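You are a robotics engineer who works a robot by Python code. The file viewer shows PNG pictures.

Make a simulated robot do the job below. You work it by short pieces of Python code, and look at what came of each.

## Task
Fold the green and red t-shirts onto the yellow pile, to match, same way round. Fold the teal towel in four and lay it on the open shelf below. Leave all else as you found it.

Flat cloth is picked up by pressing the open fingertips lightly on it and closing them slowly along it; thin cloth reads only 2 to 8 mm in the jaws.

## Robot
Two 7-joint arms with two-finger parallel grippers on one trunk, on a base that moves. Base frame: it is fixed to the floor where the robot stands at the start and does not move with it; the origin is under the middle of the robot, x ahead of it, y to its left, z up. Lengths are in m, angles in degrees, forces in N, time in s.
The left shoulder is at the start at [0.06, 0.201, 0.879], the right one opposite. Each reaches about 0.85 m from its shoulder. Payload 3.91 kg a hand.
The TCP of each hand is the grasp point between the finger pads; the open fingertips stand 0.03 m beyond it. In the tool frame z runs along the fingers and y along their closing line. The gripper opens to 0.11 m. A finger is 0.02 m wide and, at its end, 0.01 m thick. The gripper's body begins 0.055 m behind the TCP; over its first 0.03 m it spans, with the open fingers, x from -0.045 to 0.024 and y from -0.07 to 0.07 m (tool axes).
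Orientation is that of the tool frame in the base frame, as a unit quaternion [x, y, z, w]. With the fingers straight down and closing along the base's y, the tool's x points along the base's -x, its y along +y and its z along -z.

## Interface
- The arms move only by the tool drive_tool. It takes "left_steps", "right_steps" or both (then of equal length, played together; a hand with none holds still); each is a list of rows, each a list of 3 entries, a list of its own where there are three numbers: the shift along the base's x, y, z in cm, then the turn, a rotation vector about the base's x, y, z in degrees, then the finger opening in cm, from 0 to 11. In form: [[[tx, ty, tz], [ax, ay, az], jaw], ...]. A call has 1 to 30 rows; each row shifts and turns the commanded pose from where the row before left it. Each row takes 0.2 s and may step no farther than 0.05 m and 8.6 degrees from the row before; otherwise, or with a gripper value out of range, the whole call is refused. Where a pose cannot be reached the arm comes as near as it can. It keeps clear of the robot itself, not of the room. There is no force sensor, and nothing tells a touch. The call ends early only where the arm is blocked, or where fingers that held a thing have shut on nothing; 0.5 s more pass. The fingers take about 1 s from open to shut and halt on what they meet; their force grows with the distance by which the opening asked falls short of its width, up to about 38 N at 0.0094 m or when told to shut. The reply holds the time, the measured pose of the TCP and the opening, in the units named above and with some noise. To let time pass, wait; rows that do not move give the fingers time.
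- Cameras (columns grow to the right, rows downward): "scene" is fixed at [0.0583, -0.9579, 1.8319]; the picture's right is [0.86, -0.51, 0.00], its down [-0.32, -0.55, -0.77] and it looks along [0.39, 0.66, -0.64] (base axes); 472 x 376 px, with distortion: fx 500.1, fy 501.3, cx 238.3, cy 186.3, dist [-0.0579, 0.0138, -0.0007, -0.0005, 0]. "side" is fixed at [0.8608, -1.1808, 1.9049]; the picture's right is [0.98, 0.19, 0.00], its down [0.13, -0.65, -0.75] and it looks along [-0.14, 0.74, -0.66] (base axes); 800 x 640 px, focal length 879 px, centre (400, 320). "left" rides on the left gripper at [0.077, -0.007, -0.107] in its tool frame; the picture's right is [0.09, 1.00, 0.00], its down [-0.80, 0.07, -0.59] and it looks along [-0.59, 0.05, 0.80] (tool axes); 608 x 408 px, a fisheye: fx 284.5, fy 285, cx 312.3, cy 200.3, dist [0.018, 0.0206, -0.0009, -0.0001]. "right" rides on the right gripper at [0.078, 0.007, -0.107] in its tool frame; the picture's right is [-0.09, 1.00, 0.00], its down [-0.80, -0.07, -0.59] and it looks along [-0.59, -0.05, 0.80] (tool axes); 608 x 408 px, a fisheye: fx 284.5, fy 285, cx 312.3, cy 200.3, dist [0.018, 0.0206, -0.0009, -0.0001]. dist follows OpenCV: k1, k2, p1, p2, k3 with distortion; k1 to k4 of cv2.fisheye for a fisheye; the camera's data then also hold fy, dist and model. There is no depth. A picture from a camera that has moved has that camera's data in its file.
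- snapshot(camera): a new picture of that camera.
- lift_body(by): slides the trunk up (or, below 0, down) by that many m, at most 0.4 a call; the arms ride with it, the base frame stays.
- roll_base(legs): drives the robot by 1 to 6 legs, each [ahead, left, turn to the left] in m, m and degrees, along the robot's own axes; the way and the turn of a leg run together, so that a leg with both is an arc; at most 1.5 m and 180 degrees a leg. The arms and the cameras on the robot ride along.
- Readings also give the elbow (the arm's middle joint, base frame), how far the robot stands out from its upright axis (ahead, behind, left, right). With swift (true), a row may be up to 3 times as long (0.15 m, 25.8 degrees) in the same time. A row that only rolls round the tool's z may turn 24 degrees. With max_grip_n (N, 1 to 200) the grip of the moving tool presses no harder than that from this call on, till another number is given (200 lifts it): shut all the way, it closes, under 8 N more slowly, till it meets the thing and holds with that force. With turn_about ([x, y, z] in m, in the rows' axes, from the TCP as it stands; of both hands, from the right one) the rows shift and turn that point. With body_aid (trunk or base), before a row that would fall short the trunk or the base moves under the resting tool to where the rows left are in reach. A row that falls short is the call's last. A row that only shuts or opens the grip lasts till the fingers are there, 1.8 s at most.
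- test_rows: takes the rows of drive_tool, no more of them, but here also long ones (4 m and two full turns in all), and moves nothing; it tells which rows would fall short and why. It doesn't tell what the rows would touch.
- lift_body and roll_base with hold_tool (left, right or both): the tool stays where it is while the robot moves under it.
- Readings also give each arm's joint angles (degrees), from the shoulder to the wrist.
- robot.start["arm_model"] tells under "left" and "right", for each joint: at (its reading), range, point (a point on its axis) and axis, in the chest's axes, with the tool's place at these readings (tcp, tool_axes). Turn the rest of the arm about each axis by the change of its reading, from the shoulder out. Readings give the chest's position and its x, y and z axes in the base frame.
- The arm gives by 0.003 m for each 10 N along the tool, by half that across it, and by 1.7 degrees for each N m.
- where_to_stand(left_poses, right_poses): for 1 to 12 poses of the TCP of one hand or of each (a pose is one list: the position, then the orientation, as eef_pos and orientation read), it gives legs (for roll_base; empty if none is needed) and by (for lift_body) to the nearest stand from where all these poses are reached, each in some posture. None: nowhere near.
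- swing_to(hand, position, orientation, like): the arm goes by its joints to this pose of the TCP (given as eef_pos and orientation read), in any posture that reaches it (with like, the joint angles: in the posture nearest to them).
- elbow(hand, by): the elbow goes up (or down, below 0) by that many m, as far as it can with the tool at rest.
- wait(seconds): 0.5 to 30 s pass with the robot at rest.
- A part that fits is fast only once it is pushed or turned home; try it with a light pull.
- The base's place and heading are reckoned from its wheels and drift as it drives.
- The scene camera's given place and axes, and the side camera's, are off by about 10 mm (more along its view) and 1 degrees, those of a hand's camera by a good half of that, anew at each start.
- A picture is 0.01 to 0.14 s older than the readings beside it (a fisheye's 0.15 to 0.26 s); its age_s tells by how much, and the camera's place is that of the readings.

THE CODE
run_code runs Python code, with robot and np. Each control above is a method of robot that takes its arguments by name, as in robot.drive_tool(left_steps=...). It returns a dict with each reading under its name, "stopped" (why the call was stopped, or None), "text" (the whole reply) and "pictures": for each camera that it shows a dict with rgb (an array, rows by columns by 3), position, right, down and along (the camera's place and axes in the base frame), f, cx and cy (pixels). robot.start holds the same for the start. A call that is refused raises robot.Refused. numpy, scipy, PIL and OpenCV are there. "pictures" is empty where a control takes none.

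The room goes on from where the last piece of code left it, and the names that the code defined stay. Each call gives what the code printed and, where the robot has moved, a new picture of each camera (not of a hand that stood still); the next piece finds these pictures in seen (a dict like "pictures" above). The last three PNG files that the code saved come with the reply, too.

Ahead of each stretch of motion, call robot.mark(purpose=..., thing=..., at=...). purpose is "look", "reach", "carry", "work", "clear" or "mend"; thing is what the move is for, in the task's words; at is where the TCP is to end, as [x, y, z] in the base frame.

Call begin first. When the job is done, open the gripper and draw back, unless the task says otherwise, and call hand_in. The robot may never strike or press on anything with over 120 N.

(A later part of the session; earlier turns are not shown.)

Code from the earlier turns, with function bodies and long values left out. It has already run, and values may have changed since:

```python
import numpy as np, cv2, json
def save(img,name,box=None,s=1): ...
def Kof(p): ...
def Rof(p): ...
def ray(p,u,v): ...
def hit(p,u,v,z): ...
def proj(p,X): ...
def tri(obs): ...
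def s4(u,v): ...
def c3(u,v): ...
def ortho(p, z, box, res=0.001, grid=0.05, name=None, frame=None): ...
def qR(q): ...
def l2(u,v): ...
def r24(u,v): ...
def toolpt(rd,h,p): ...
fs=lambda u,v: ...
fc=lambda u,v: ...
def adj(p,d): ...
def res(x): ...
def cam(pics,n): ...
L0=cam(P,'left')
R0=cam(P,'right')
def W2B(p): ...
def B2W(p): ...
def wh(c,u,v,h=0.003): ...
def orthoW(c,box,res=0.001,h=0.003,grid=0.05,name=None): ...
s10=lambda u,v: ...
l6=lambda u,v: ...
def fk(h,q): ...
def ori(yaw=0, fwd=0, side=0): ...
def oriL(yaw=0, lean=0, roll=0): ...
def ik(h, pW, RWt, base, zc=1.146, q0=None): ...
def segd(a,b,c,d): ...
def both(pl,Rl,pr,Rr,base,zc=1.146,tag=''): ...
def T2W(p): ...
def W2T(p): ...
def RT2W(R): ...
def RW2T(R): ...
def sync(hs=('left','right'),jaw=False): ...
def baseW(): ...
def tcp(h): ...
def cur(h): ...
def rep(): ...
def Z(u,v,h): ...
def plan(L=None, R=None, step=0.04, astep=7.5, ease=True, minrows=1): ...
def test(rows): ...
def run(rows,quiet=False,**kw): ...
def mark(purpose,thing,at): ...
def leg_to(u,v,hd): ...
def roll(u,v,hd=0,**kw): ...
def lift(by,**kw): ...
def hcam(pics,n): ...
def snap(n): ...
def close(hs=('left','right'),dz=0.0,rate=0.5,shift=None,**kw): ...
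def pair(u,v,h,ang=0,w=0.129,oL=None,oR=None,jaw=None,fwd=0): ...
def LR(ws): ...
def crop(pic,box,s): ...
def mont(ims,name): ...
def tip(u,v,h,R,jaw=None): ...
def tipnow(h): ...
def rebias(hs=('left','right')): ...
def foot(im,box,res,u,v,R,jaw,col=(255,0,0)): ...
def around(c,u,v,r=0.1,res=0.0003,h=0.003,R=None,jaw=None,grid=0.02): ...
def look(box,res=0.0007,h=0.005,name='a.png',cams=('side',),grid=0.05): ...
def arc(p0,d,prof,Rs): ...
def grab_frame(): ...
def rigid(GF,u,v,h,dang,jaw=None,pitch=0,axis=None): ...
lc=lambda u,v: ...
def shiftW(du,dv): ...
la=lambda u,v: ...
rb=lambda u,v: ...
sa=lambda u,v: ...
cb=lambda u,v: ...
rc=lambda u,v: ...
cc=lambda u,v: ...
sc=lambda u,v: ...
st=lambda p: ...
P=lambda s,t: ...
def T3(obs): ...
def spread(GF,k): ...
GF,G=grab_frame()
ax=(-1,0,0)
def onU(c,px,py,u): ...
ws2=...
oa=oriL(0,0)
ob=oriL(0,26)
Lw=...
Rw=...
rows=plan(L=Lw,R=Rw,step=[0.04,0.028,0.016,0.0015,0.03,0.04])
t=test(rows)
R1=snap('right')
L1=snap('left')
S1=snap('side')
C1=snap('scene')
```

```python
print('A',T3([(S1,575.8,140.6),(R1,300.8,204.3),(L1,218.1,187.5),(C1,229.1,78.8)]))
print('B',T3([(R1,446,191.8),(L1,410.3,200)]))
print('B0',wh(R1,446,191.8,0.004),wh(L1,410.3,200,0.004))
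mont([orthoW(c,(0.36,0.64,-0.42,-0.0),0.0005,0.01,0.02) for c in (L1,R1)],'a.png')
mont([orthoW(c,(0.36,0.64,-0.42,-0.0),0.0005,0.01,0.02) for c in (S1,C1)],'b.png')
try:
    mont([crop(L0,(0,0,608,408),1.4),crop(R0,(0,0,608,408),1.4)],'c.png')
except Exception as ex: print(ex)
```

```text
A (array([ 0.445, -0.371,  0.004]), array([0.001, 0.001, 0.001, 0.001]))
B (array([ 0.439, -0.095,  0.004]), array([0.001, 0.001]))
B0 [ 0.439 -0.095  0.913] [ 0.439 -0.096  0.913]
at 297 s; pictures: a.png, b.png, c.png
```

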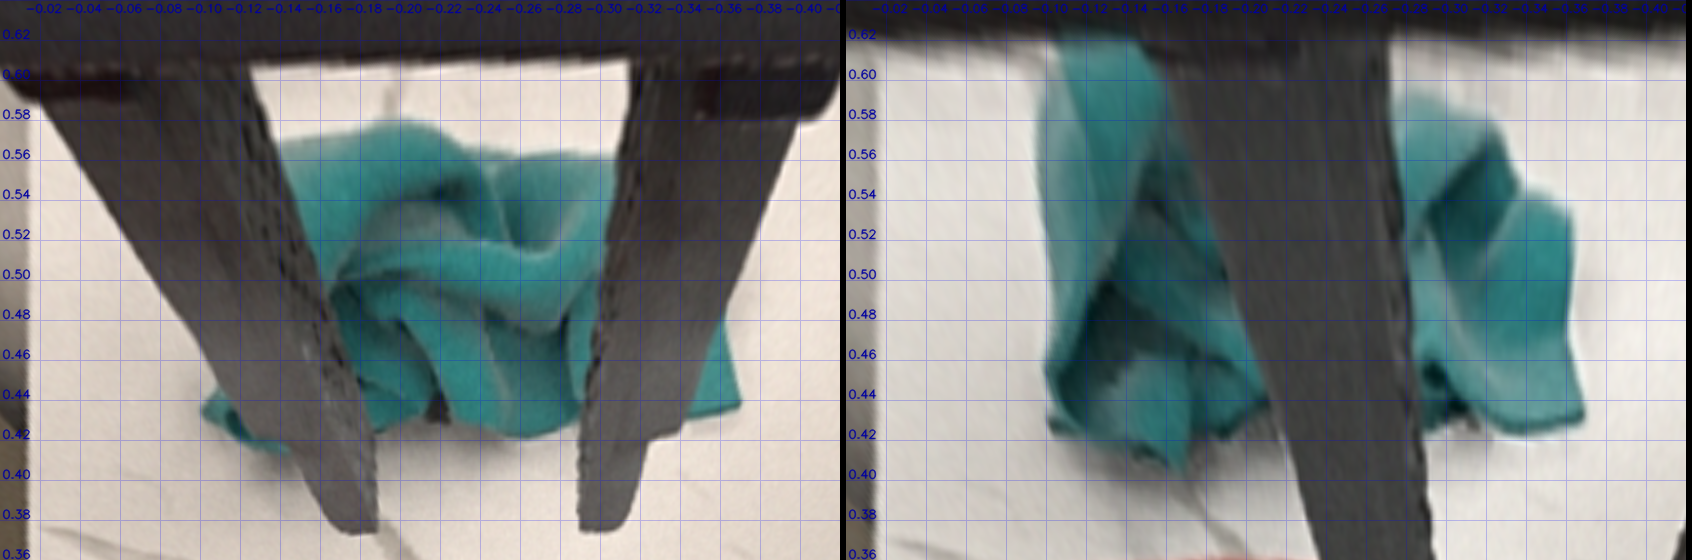

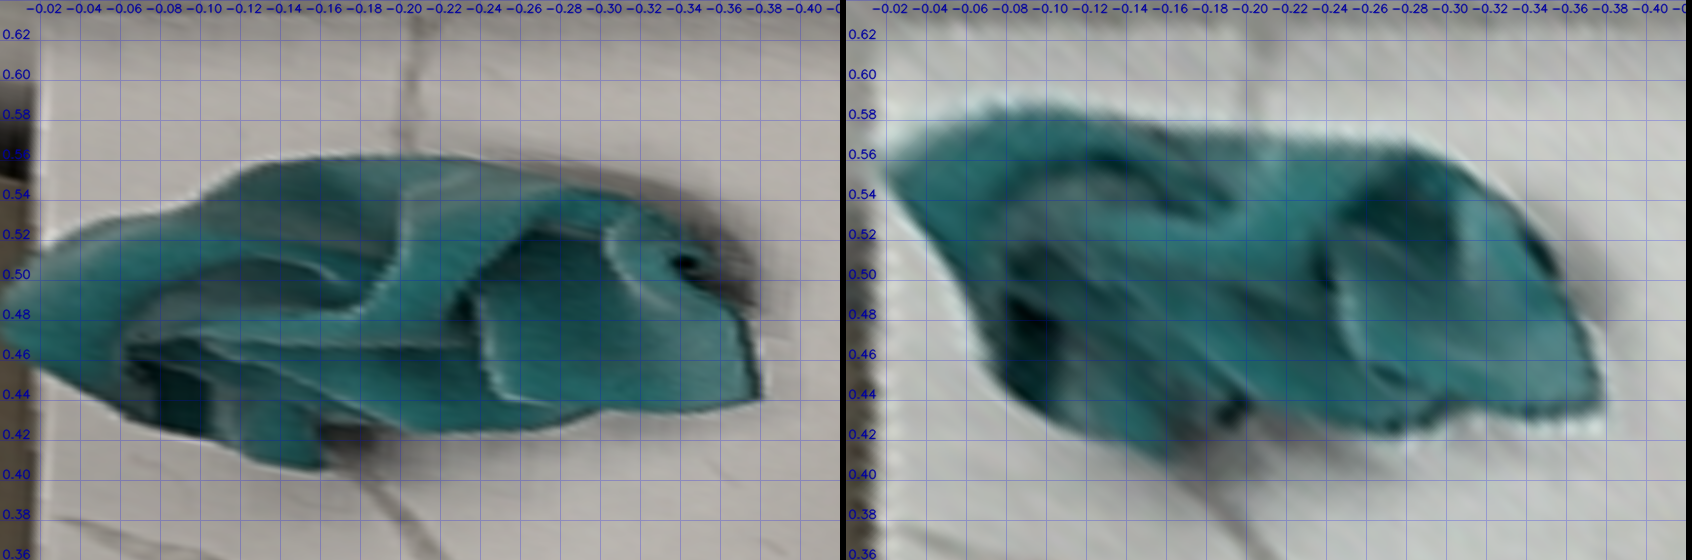

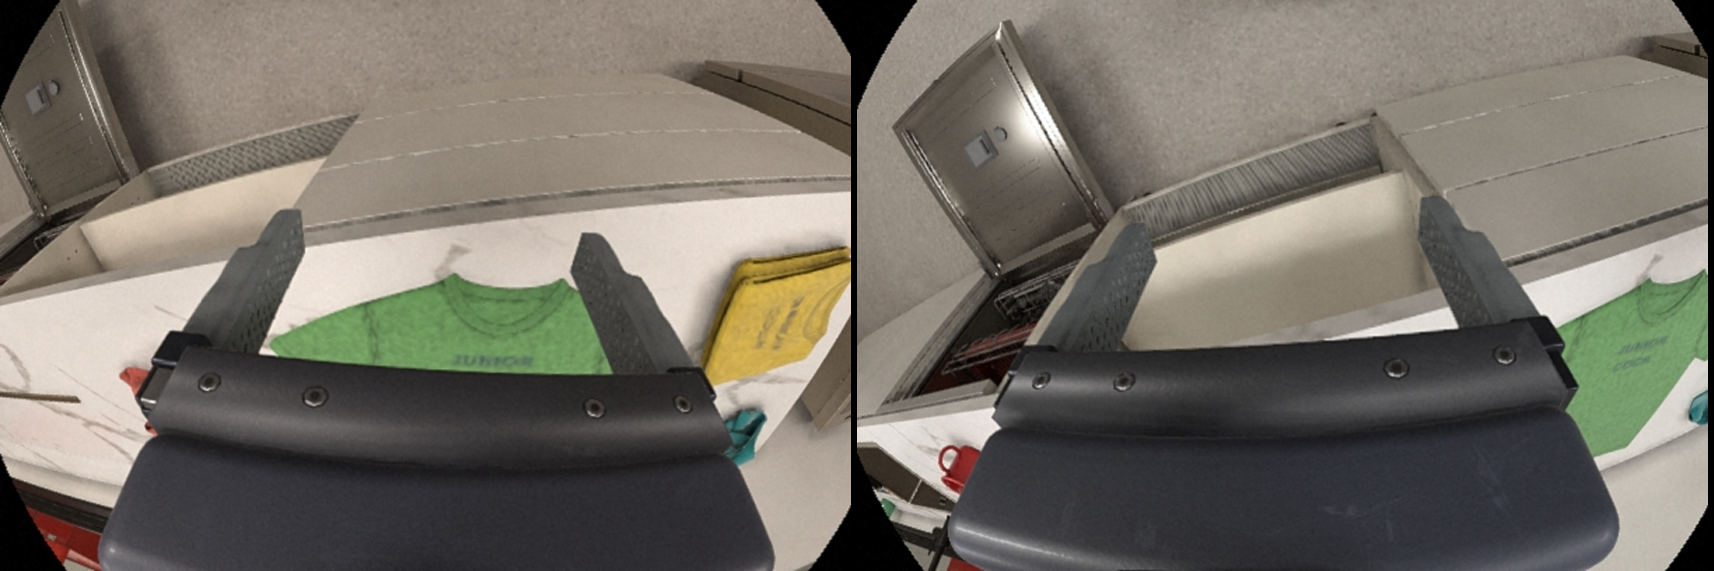

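```python
oA=oriL(12,31); oB=oriL(0,24)
Lw=[tip(0.35,-0.17,0.16,oriL(0,17),6),tip(0.415,-0.10,0.085,oB,7)]
Rw=[tip(0.30,-0.37,0.15,oriL(6,27),3.4),tip(0.445,-0.362,0.06,oA,3.2)]
rows=plan(L=Lw,R=Rw,step=0.045)
t=test(rows)
t2=test(plan(L=Lw+[tip(0.44,-0.105,0.005,oB,3)],R=Rw+[tip(0.46,-0.355,0.006,oA,3)],step=0.045))
if 'every row' in t and 'every row' in t2:
    mark('reach','teal towel',Z(0.425,-0.105,0.035))
    run(rows)
    L2=snap('left');R2=snap('right')
    mont([crop(L2,(120,40,420,250),5)],'a.png'); mont([crop(R2,(260,60,560,260),5)],'b.png')
```

```text
9 rows: every row is in reach
12 rows: every row is in reach
t 299.6 stopped None base [-0.297 -0.433 -0.8  ] chest z 1.1183 out [0.75, 0.29, 0.45, 0.29]
  left W [0.4039, -0.0986, 0.1119] err mm [ 1.1  1.4 -0.5] deg 0.5 jaw 70.2 mm q [ 24.  52.  30.  56. -48.  55.   8.] elb [ 0.015 -0.063  1.274]
  right W [0.4308, -0.3659, 0.0859] err mm [ 0.9 -0.7  0.1] deg 0.1 jaw 31.7 mm q [ -18.   77.   24.   37.  122.  -53. -149.] elb [ 0.077 -0.572  1.224]
at 300 s; pictures: scene, right, left, side, a.png, b.png
```

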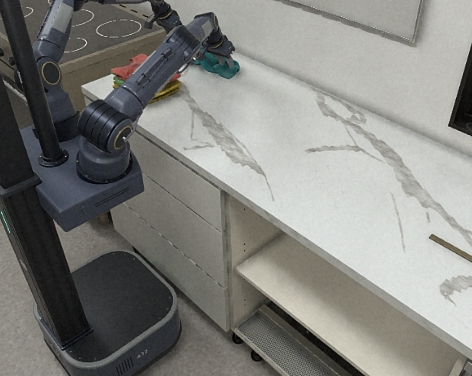

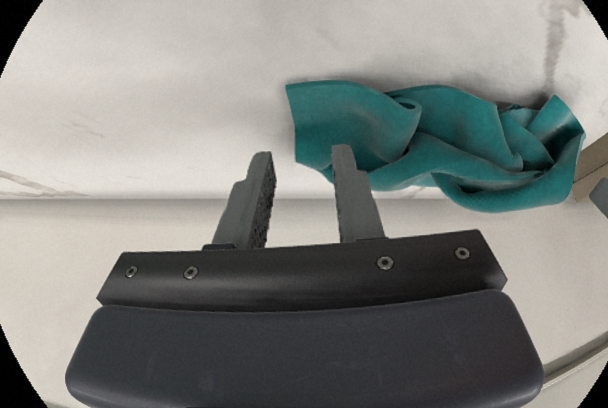

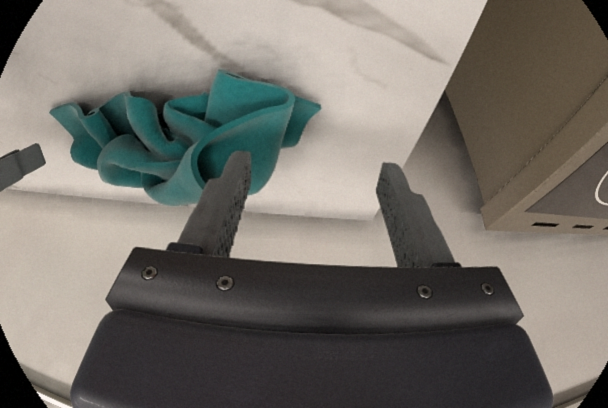

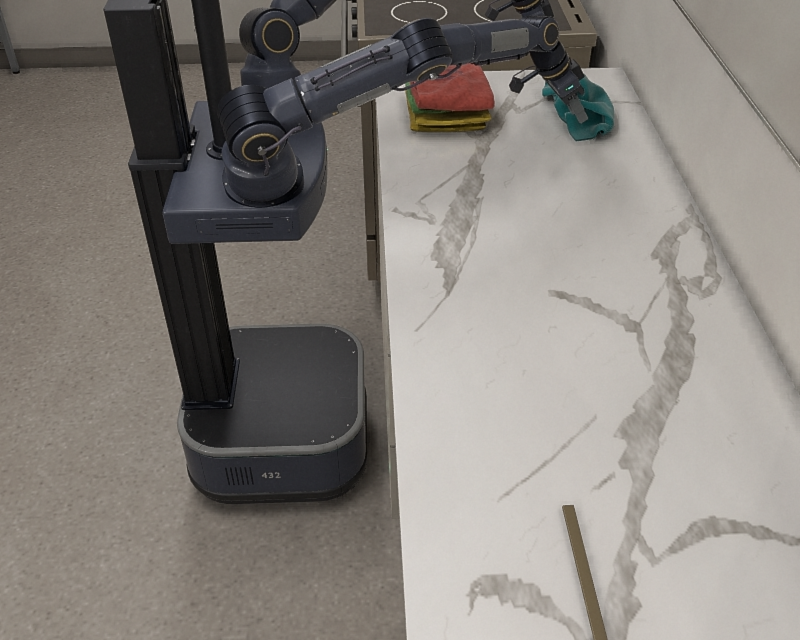

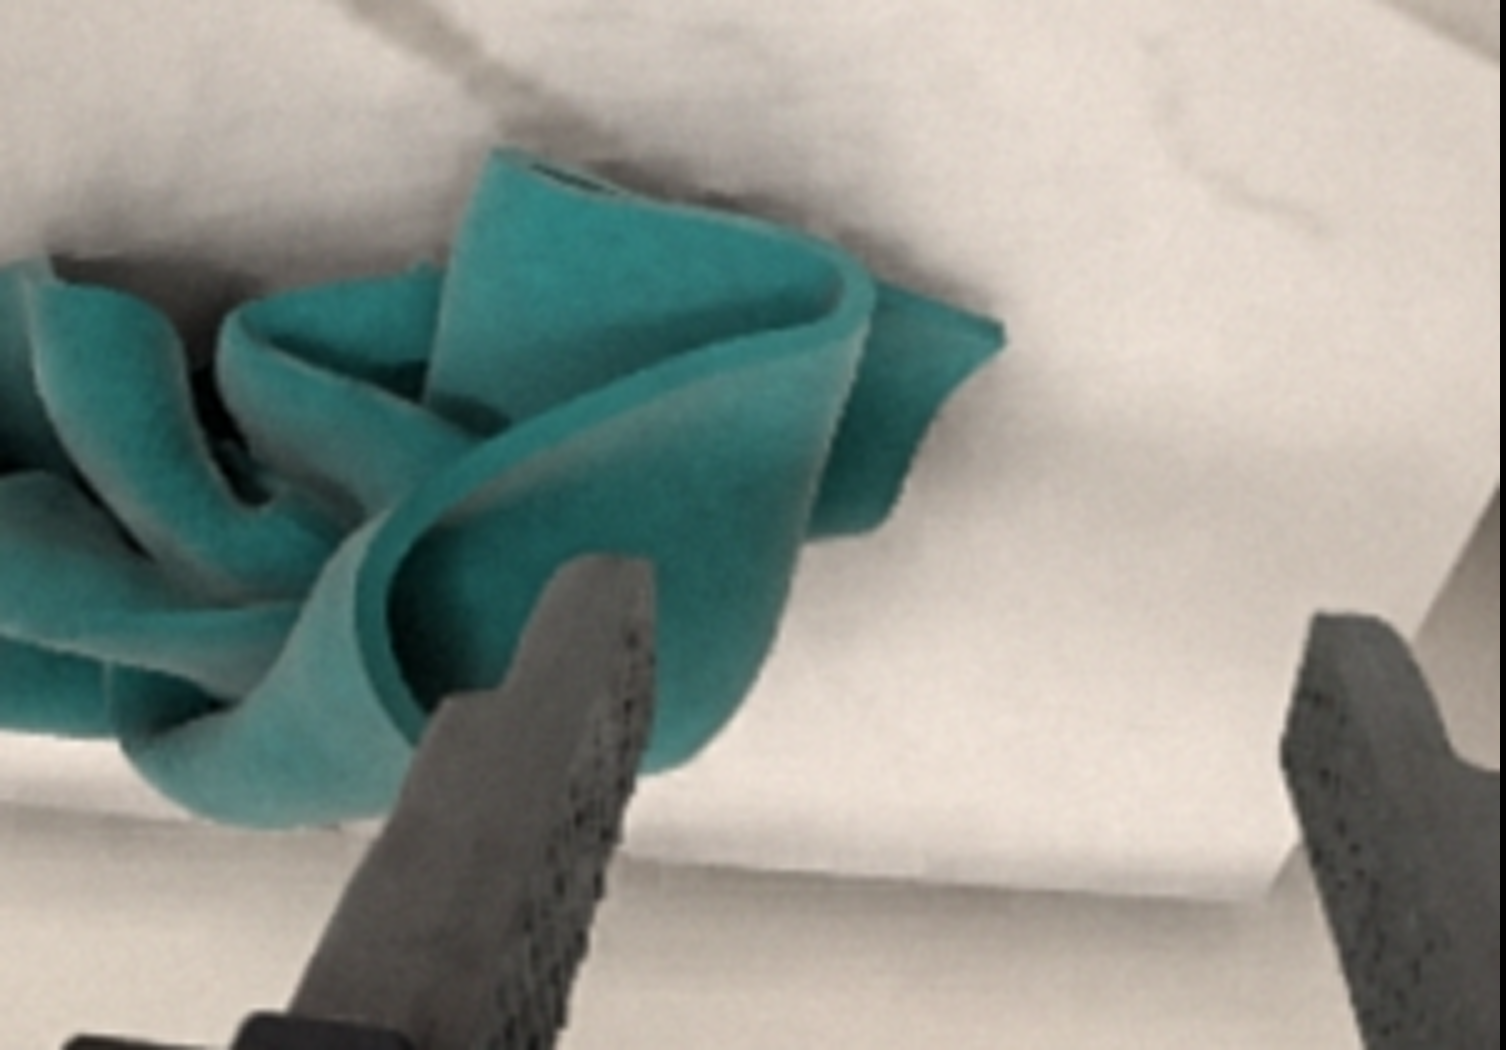

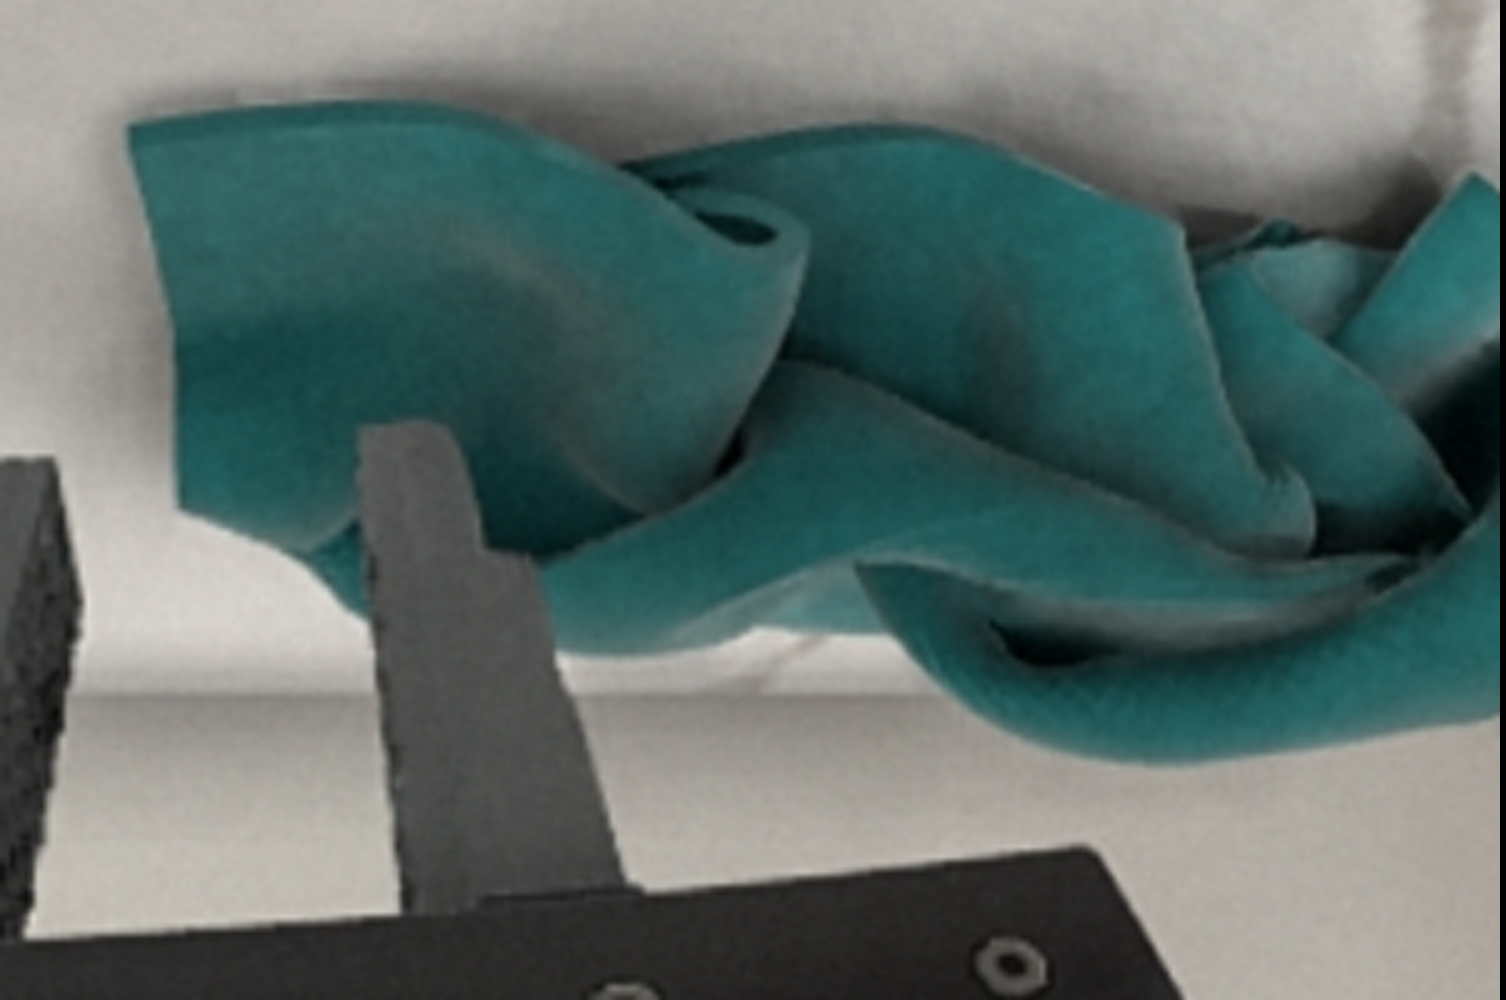

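```python
f=lambda x,y:(120+x/5,40+y/5)
print('B',T3([(L2,*f(1004,338)),(L1,410.3,200),(R1,446,191.8)]))
print('fold',T3([(L2,*f(498,150)),(R1,290+1245/10,175+128/10)]))
print('loop',T3([(L2,*f(872,295)),(R1,290+1528/10,175+220/10)]))
for h in(0.004,0.015,0.03,0.045): print(h,[np.round(wh(L2,*f(*q),h)[:2],3) for q in[(872,295),(830,460),(800,560),(760,690),(945,405),(885,525),(880,283)]])
mont([around(L2,0.445,-0.11,r=0.08,res=0.0002,h=0.004,R=oB,jaw=2.4),around(R2,0.46,-0.355,r=0.08,res=0.0002,h=0.004,R=oA,jaw=3.2)],'a.png')
```

```text
B (array([ 0.44 , -0.095,  0.004]), array([0.001, 0.001, 0.001]))
fold (array([ 0.404, -0.168,  0.012]), array([0., 0.]))
loop (array([ 0.415, -0.115,  0.028]), array([0.001, 0.001]))
0.004 [array([ 0.434, -0.116]), array([ 0.472, -0.123]), array([ 0.5  , -0.128]), array([ 0.545, -0.138]), array([ 0.457, -0.104]), array([ 0.488, -0.112]), array([ 0.432, -0.115])]
0.015 [array([ 0.425, -0.116]), array([ 0.461, -0.121]), array([ 0.487, -0.127]), array([ 0.529, -0.136]), array([ 0.446, -0.104]), array([ 0.476, -0.112]), array([ 0.423, -0.115])]
0.03 [array([ 0.412, -0.115]), array([ 0.445, -0.12 ]), array([ 0.468, -0.125]), array([ 0.507, -0.133]), array([ 0.431, -0.104]), array([ 0.458, -0.111]), array([ 0.41 , -0.114])]
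0.045 [array([ 0.4  , -0.114]), array([ 0.429, -0.119]), array([ 0.45 , -0.123]), array([ 0.484, -0.13 ]), array([ 0.417, -0.104]), array([ 0.441, -0.111]), array([ 0.398, -0.113])]
at 300 s; pictures: a.png
```

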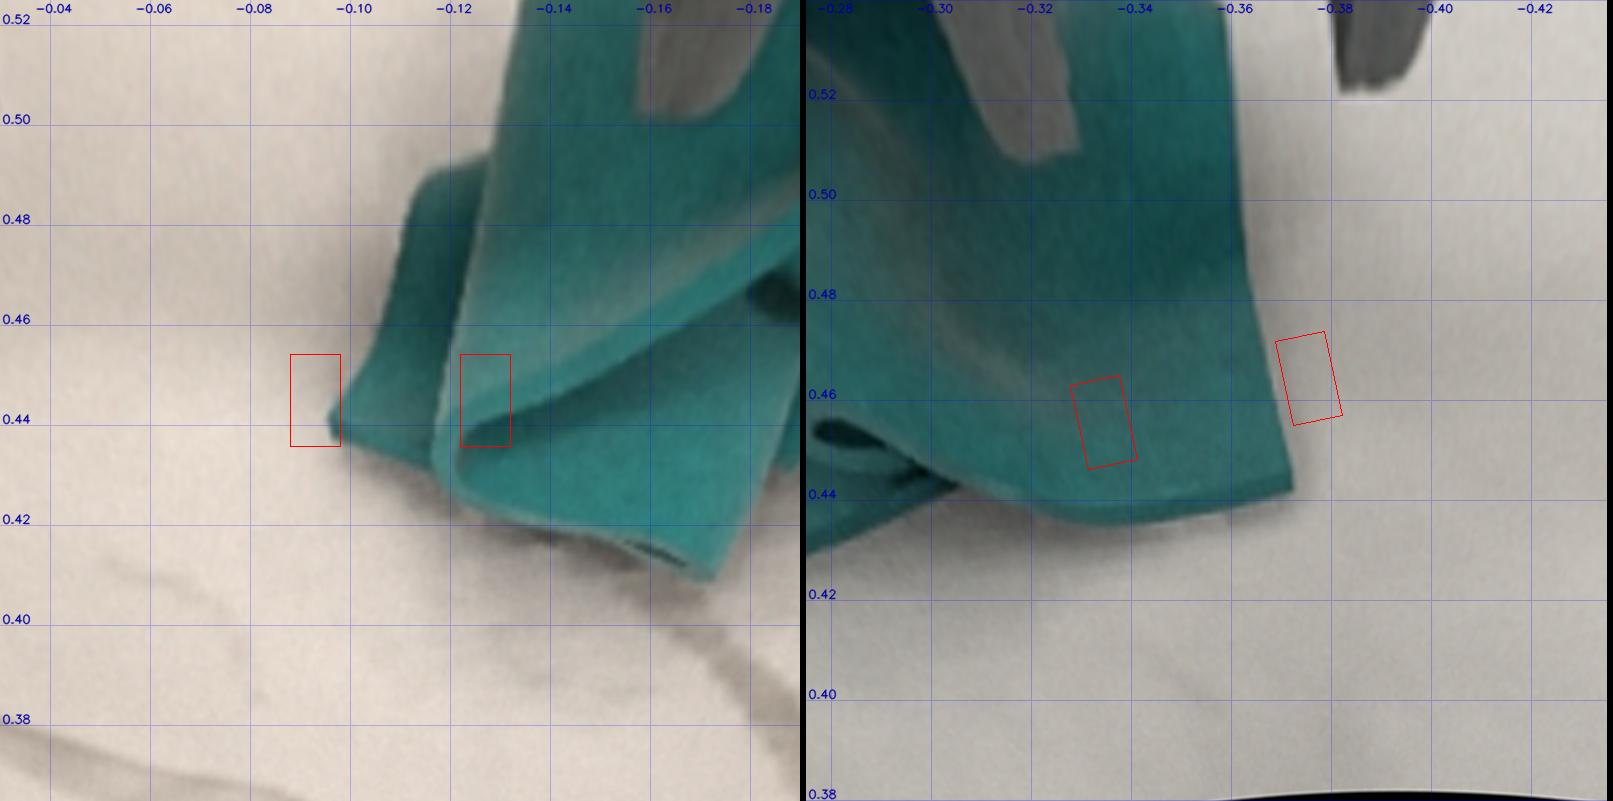

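```python
pA=np.array([0.459,-0.356]); nA=np.array([-np.sin(np.radians(12)),np.cos(np.radians(12))])
rows=plan(R=[tip(*pA,0.03,oA,3.2),tip(*pA,0.014,oA),tip(*pA,0.0072,oA)],step=[0.025,0.013,0.005])
t=test(rows)
if 'every row' in t:
    mark('reach','teal towel',Z(0.445,-0.359,0.033))
    run(rows,quiet=True)
    close(('right',),shift={'right':[*(0.012*nA),0]},rate=0.5)
    print(tipnow('right'))
    mont([crop(snap('right'),(160,40,520,260),3)],'a.png')
```

```text
5 rows: every row is in reach
t 302.4 stopped None base [-0.297 -0.433 -0.8  ] chest z 1.1183 out [0.76, 0.29, 0.45, 0.29]
  left W [0.4033, -0.0994, 0.1119] err mm [ 0.5  0.6 -0.5] deg 0.5 jaw 70.2 mm q [ 24.  52.  30.  56. -48.  54.   8.] elb [ 0.015 -0.063  1.275]
  right W [0.4425, -0.3487, 0.0345] err mm [ 1.1 -1.3  1.5] deg 0.1 jaw 5.0 mm q [ -18.   86.   25.   28.  121.  -51. -151.] elb [ 0.083 -0.546  1.176]
[ 0.458 -0.345  0.009]
at 302 s; pictures: scene, right, side, a.png
```

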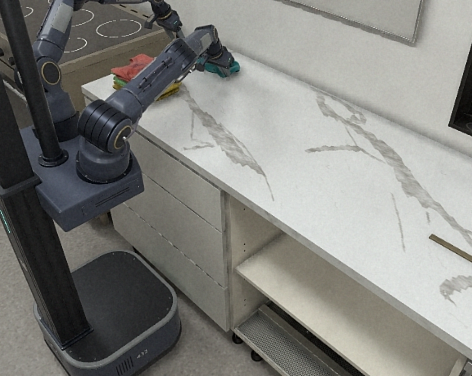

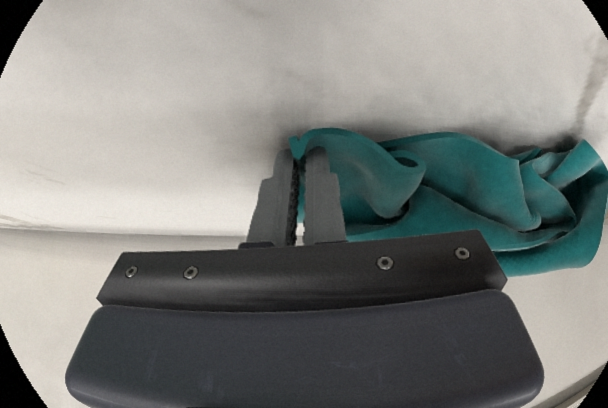

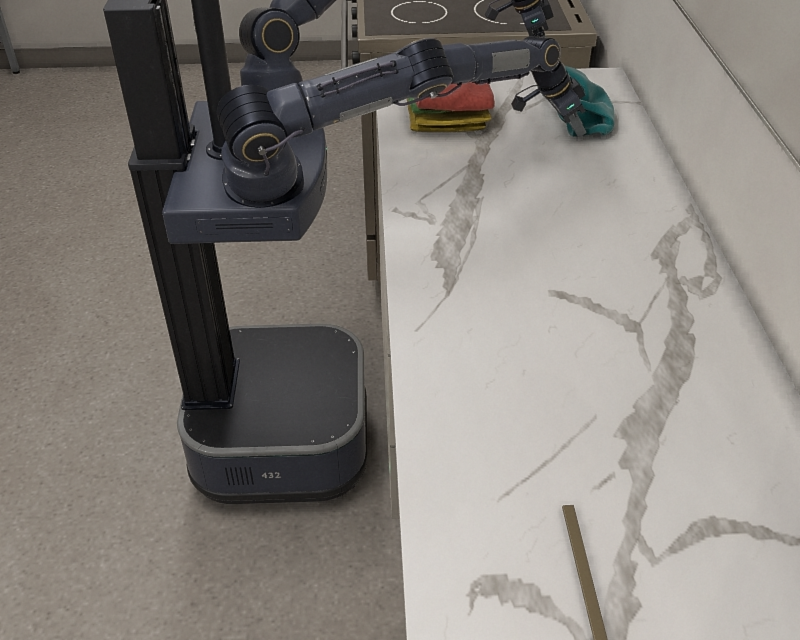

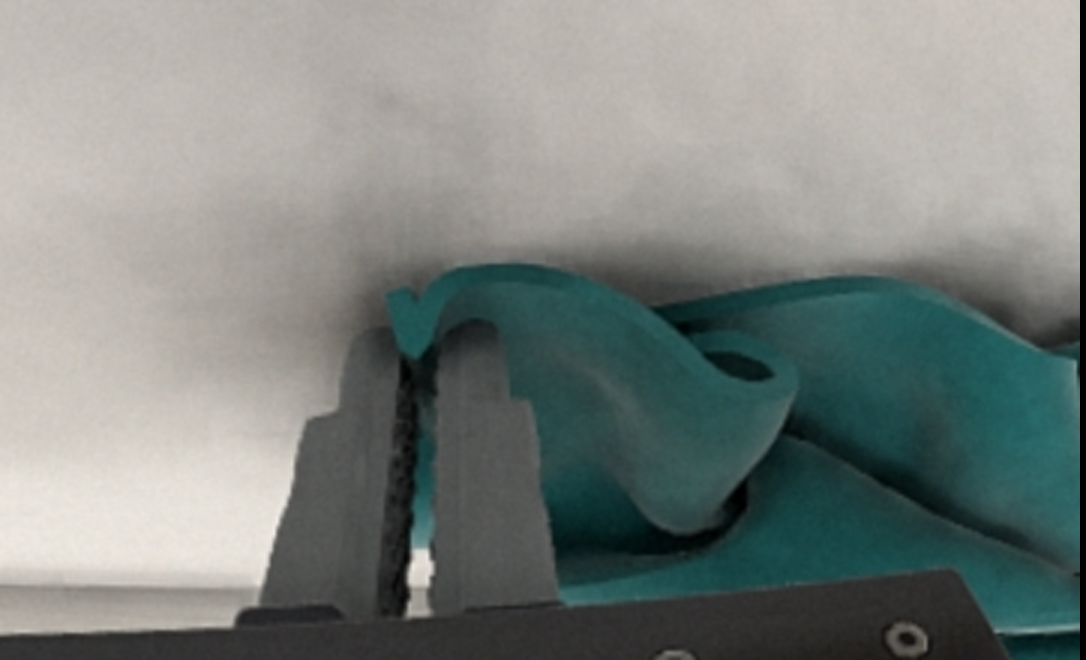

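```python
Rw=[tip(0.458,-0.36,0.06,oriL(11,33)),tip(0.455,-0.45,0.21,oriL(6,40)),tip(0.44,-0.54,0.35,oriL(2,47)),tip(0.40,-0.60,0.46,oriL(0,52))]
Lw=[tip(0.40,-0.10,0.11,oriL(0,25),6),tip(0.36,-0.12,0.18,oriL(0,29),5),tip(0.32,-0.16,0.23,oriL(0,35),4.5),tip(0.29,-0.20,0.25,oriL(-5,42),4.5)]
rows=plan(L=Lw,R=Rw,step=0.042)
t=test(rows)
if 'every row' in t:
    mark('carry','teal towel',Rw[-1][0])
    run(rows)
```

```text
14 rows: every row is in reach
t 306.4 stopped None base [-0.297 -0.433 -0.8  ] chest z 1.1181 out [0.7, 0.29, 0.42, 0.35]
  left W [0.2703, -0.1966, 0.2713] err mm [ 0.3  1.7 -1. ] deg 0.3 jaw 46.2 mm q [ 27.  15.  37.  98. -46.  36.  24.] elb [-0.153 -0.085  1.412]
  right W [0.3758, -0.6003, 0.4782] err mm [-0.6 -0.3 -0.3] deg 0.3 jaw 5.0 mm q [  -9.   33.   26.   46.  128.  -64. -158.] elb [-0.058 -0.707  1.395]
at 307 s; pictures: scene, right, left, side
```

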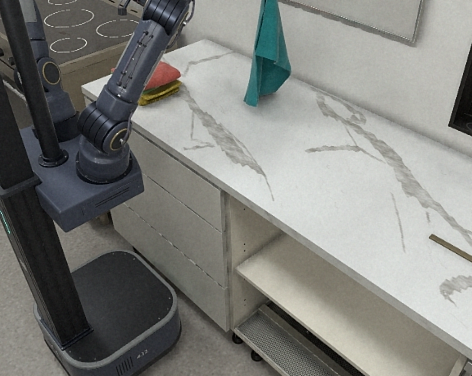

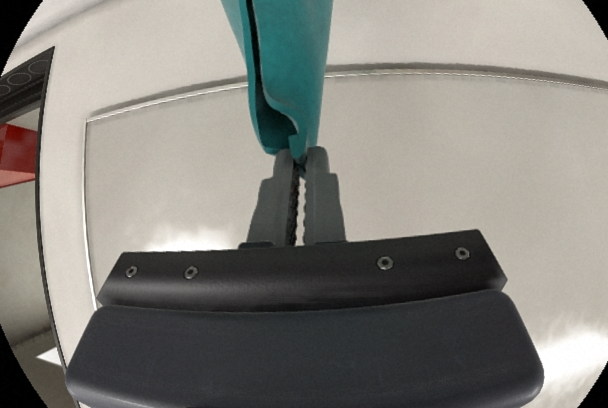

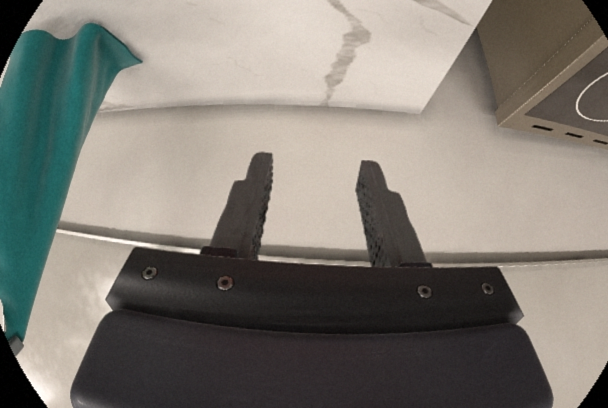

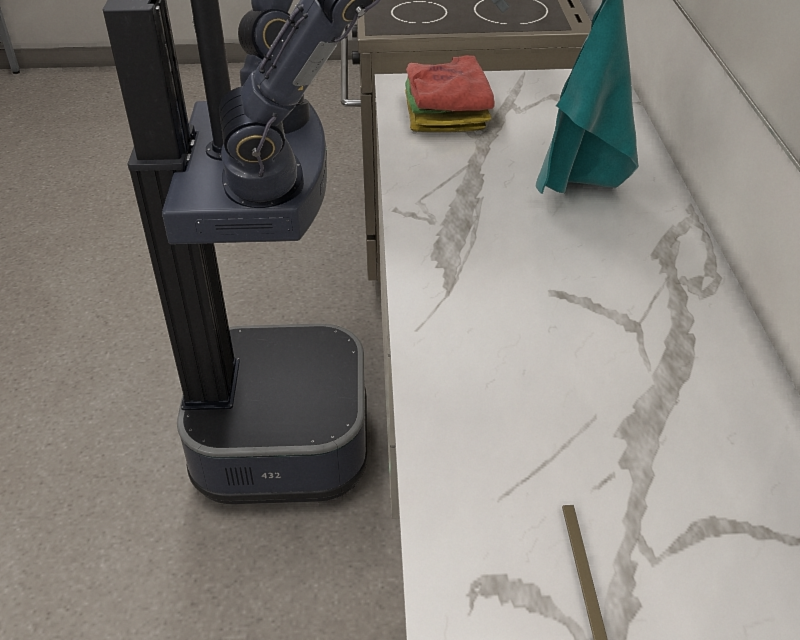

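```python
R1=snap('right');L1=snap('left');S1=snap('side');C1=snap('scene')
mont([crop(S1,(520,0,660,210),5),crop(C1,(225,0,310,117),9)],'a.png')
mont([crop(L1,(0,0,160,360),3),crop(R1,(200,0,400,200),5)],'b.png')
```

```text
at 312 s; pictures: a.png, b.png
```

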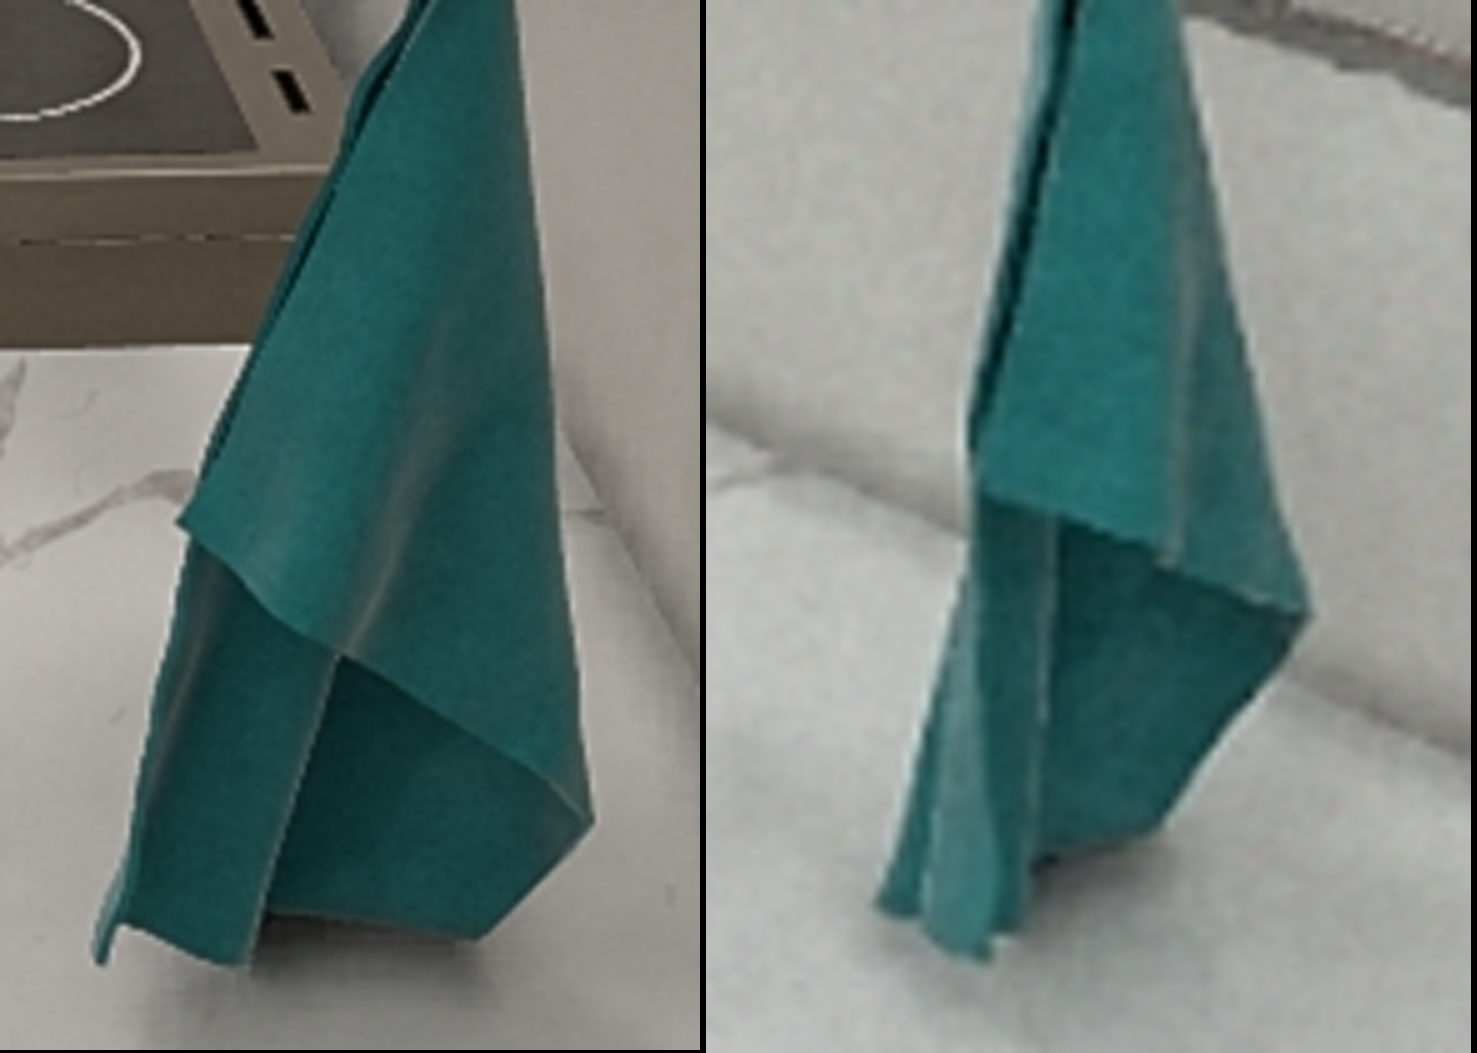

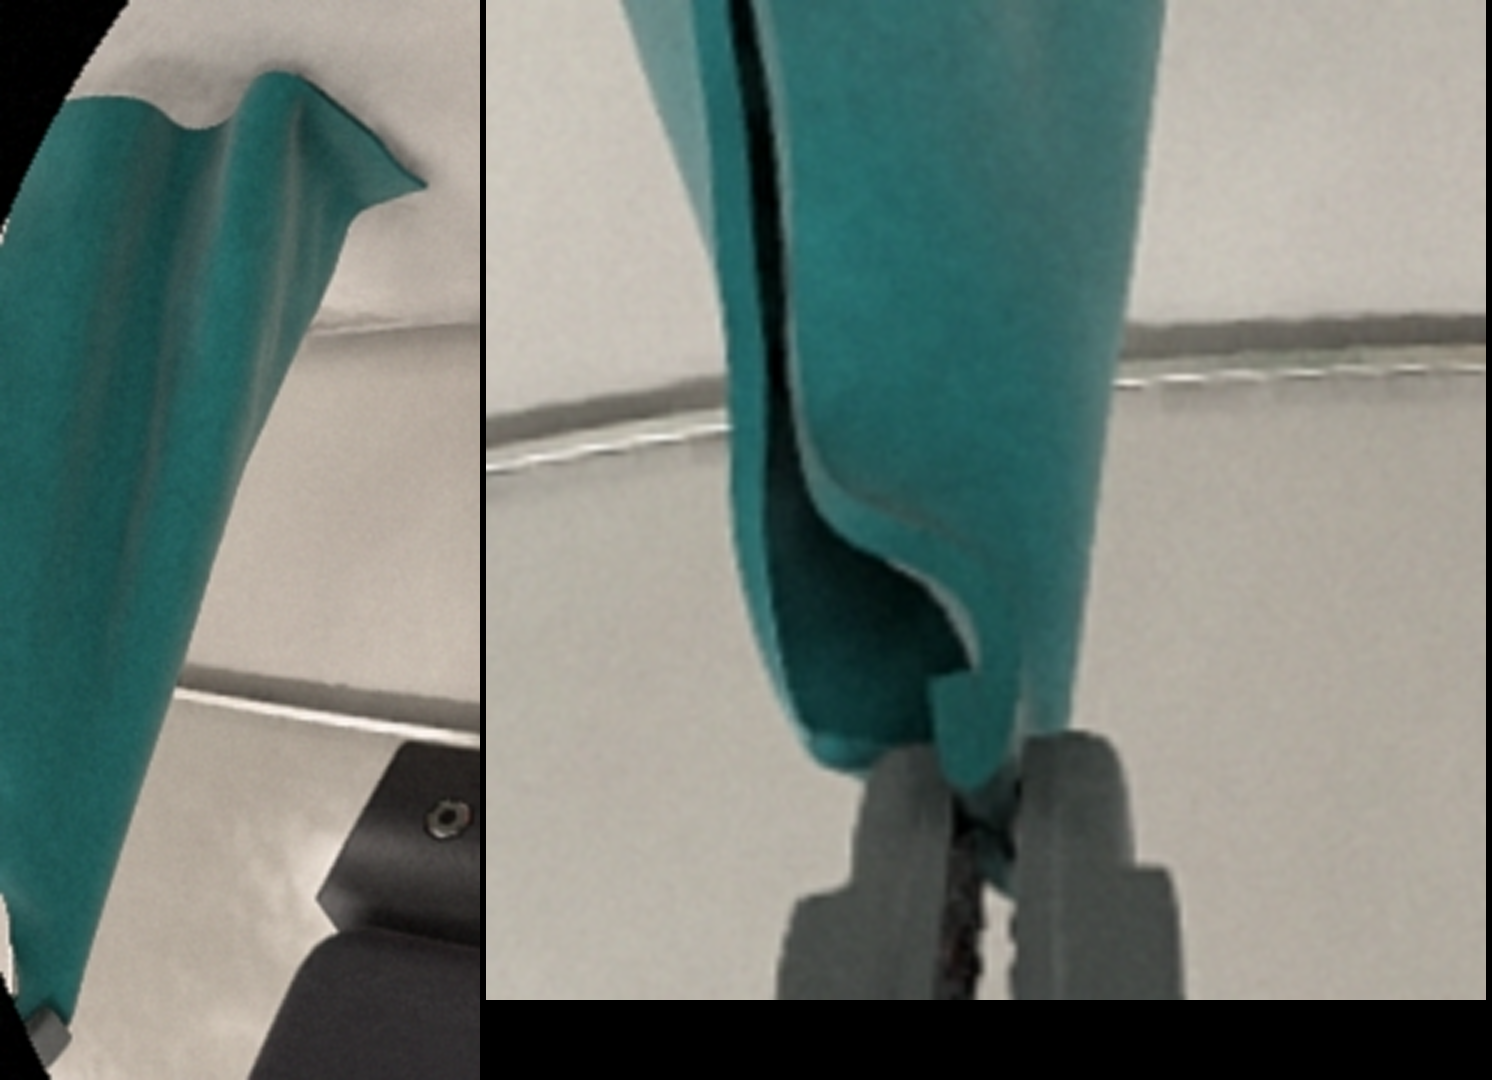

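```python
A=np.array(tipnow('right')); print('A',A)
for nm,o in dict(Cs=[(S1,555.6,104.6),(C1,254.9,54.4)],Cl1=[(S1,540,192.6),(C1,244.1,100.9)],Cl2=[(S1,540,192.6),(C1,256.3,106.9)],f2=[(S1,569.6,192.8),(C1,256.3,106.9)],D=[(S1,616,187.6),(L1,142,62),(C1,275.5,92)],Dl=[(S1,616,187.6),(C1,275.5,92)],side=[(S1,638.6,164),(C1,292,68)]).items():
    p,er=T3(o); print(nm,p,er,'dist from A',np.linalg.norm(p-A).round(3))
print(wh(L1,142,62,0.003),wh(L1,93,24,0.01),wh(L1,65,43,0.01),wh(L1,40,32,0.01))
```

```text
A [ 0.399 -0.6    0.46 ]
Cs [ 0.325 -0.63   0.229] [0.001 0.001] dist from A 0.244
Cl1 [ 0.327 -0.582  0.023] [0.014 0.014] dist from A 0.443
Cl2 [ 0.309 -0.655  0.053] [0.001 0.001] dist from A 0.42
f2 [ 0.39  -0.574 -0.008] [0.006 0.006] dist from A 0.469
D [ 0.507 -0.544 -0.016] [0.01  0.008 0.014] dist from A 0.491
Dl [ 0.483 -0.583  0.014] [0. 0.] dist from A 0.454
side [ 0.497 -0.647  0.118] [0.009 0.009] dist from A 0.358
[ 0.476 -0.513  0.912] [ 0.364 -0.535  0.919] [ 0.385 -0.62   0.919] [ 0.346 -0.647  0.919]
at 312 s; pictures: none, as the robot has not moved
```

```python
Rw=[tip(0.385,-0.69,0.42,oriL(-3,48)),tip(0.365,-0.80,0.33,oriL(-7,41)),tip(0.345,-0.91,0.22,oriL(-12,33)),tip(0.33,-1.0,0.115,oriL(-16,27))]
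rows=plan(R=Rw,step=0.038)
t=test(rows)
if 'every row' in t:
    mark('work','teal towel',Rw[-1][0])
    run(rows)
    look((0.05,0.63,-1.1,-0.35),0.0008,cams=('side','scene'),h=0.005)
```

```text
15 rows: every row is in reach
t 315.7 stopped None base [-0.297 -0.433 -0.8  ] chest z 1.1189 out [0.64, 0.29, 0.42, 0.61]
  left W [0.2704, -0.1982, 0.2721] err mm [ 0.4  0.  -0.2] deg 0.2 jaw 46.2 mm q [ 27.  15.  37.  98. -46.  36.  25.] elb [-0.153 -0.085  1.413]
  right W [0.3167, -0.9965, 0.1426] err mm [-0.2 -0.3  0.8] deg 0.2 jaw 5.0 mm q [  57.   59.   77.   53.   98.  -70. -172.] elb [-0.082 -0.924  1.198]
at 316 s; pictures: scene, right, side, a.png
```

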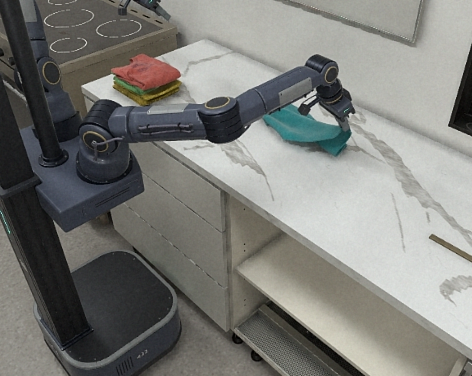

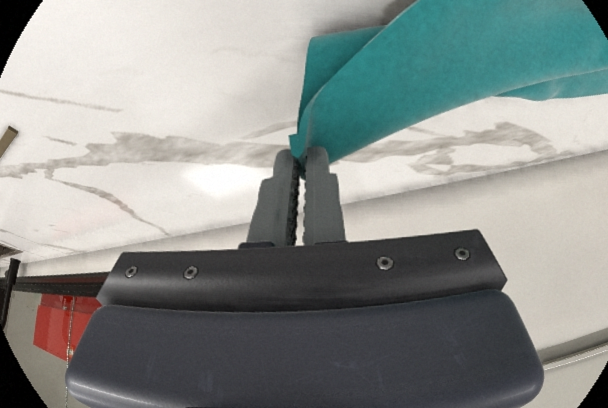

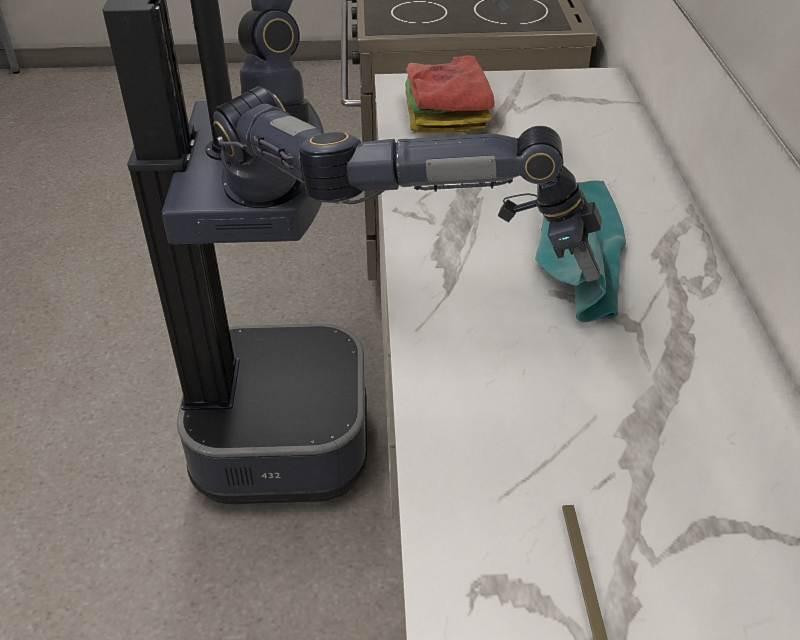

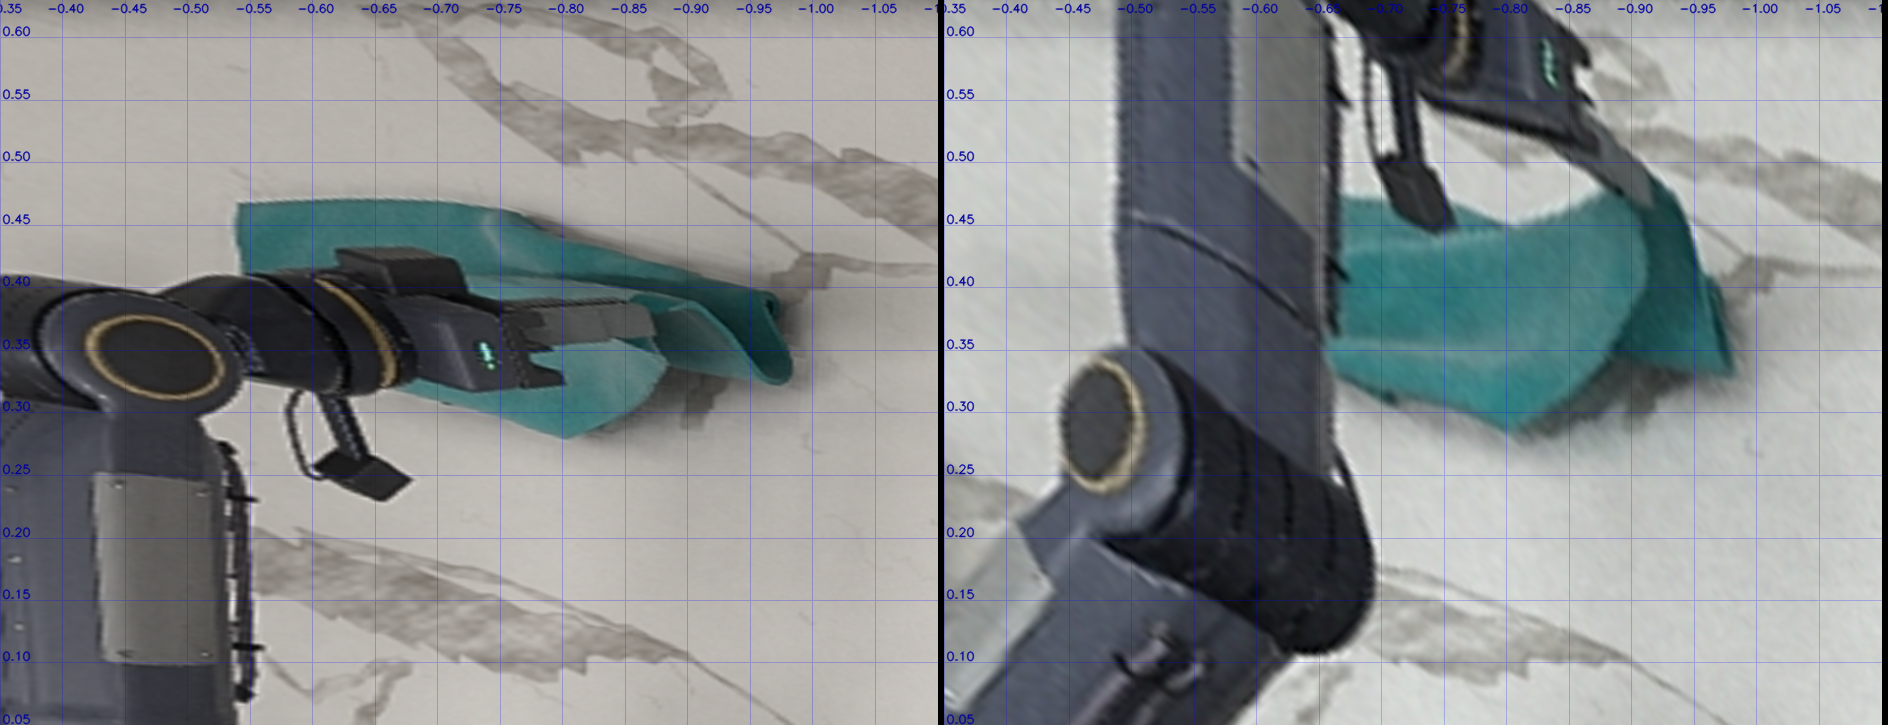

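```python
mark('reach','teal towel',Z(0.27,-0.53,0.27))
roll(-0.297,-0.765,0,hold_tool='right')
look((0.15,0.6,-1.05,-0.45),0.0007,cams=('side','scene'),h=0.005)
L1=snap('left')
mont([crop(L1,(60,0,460,200),4)],'b.png')
```

```text
t 323.1 stopped None base [-0.296 -0.763  0.6  ] chest z 1.1189 out [0.64, 0.29, 0.42, 0.49]
  left W [0.2643, -0.5158, 0.2719] err mm [0. 0. 0.] deg 0.0 jaw 46.2 mm q [ 27.  15.  37.  98. -46.  36.  25.] elb [-0.162 -0.413  1.413]
  right W [0.318, -0.9899, 0.1429] err mm [0. 0. 0.] deg 0.0 jaw 5.0 mm q [  34.   55.   69.   86.   88.  -75. -118.] elb [-0.003 -1.176  1.246]
at 323 s; pictures: scene, right, left, side, a.png, b.png
```

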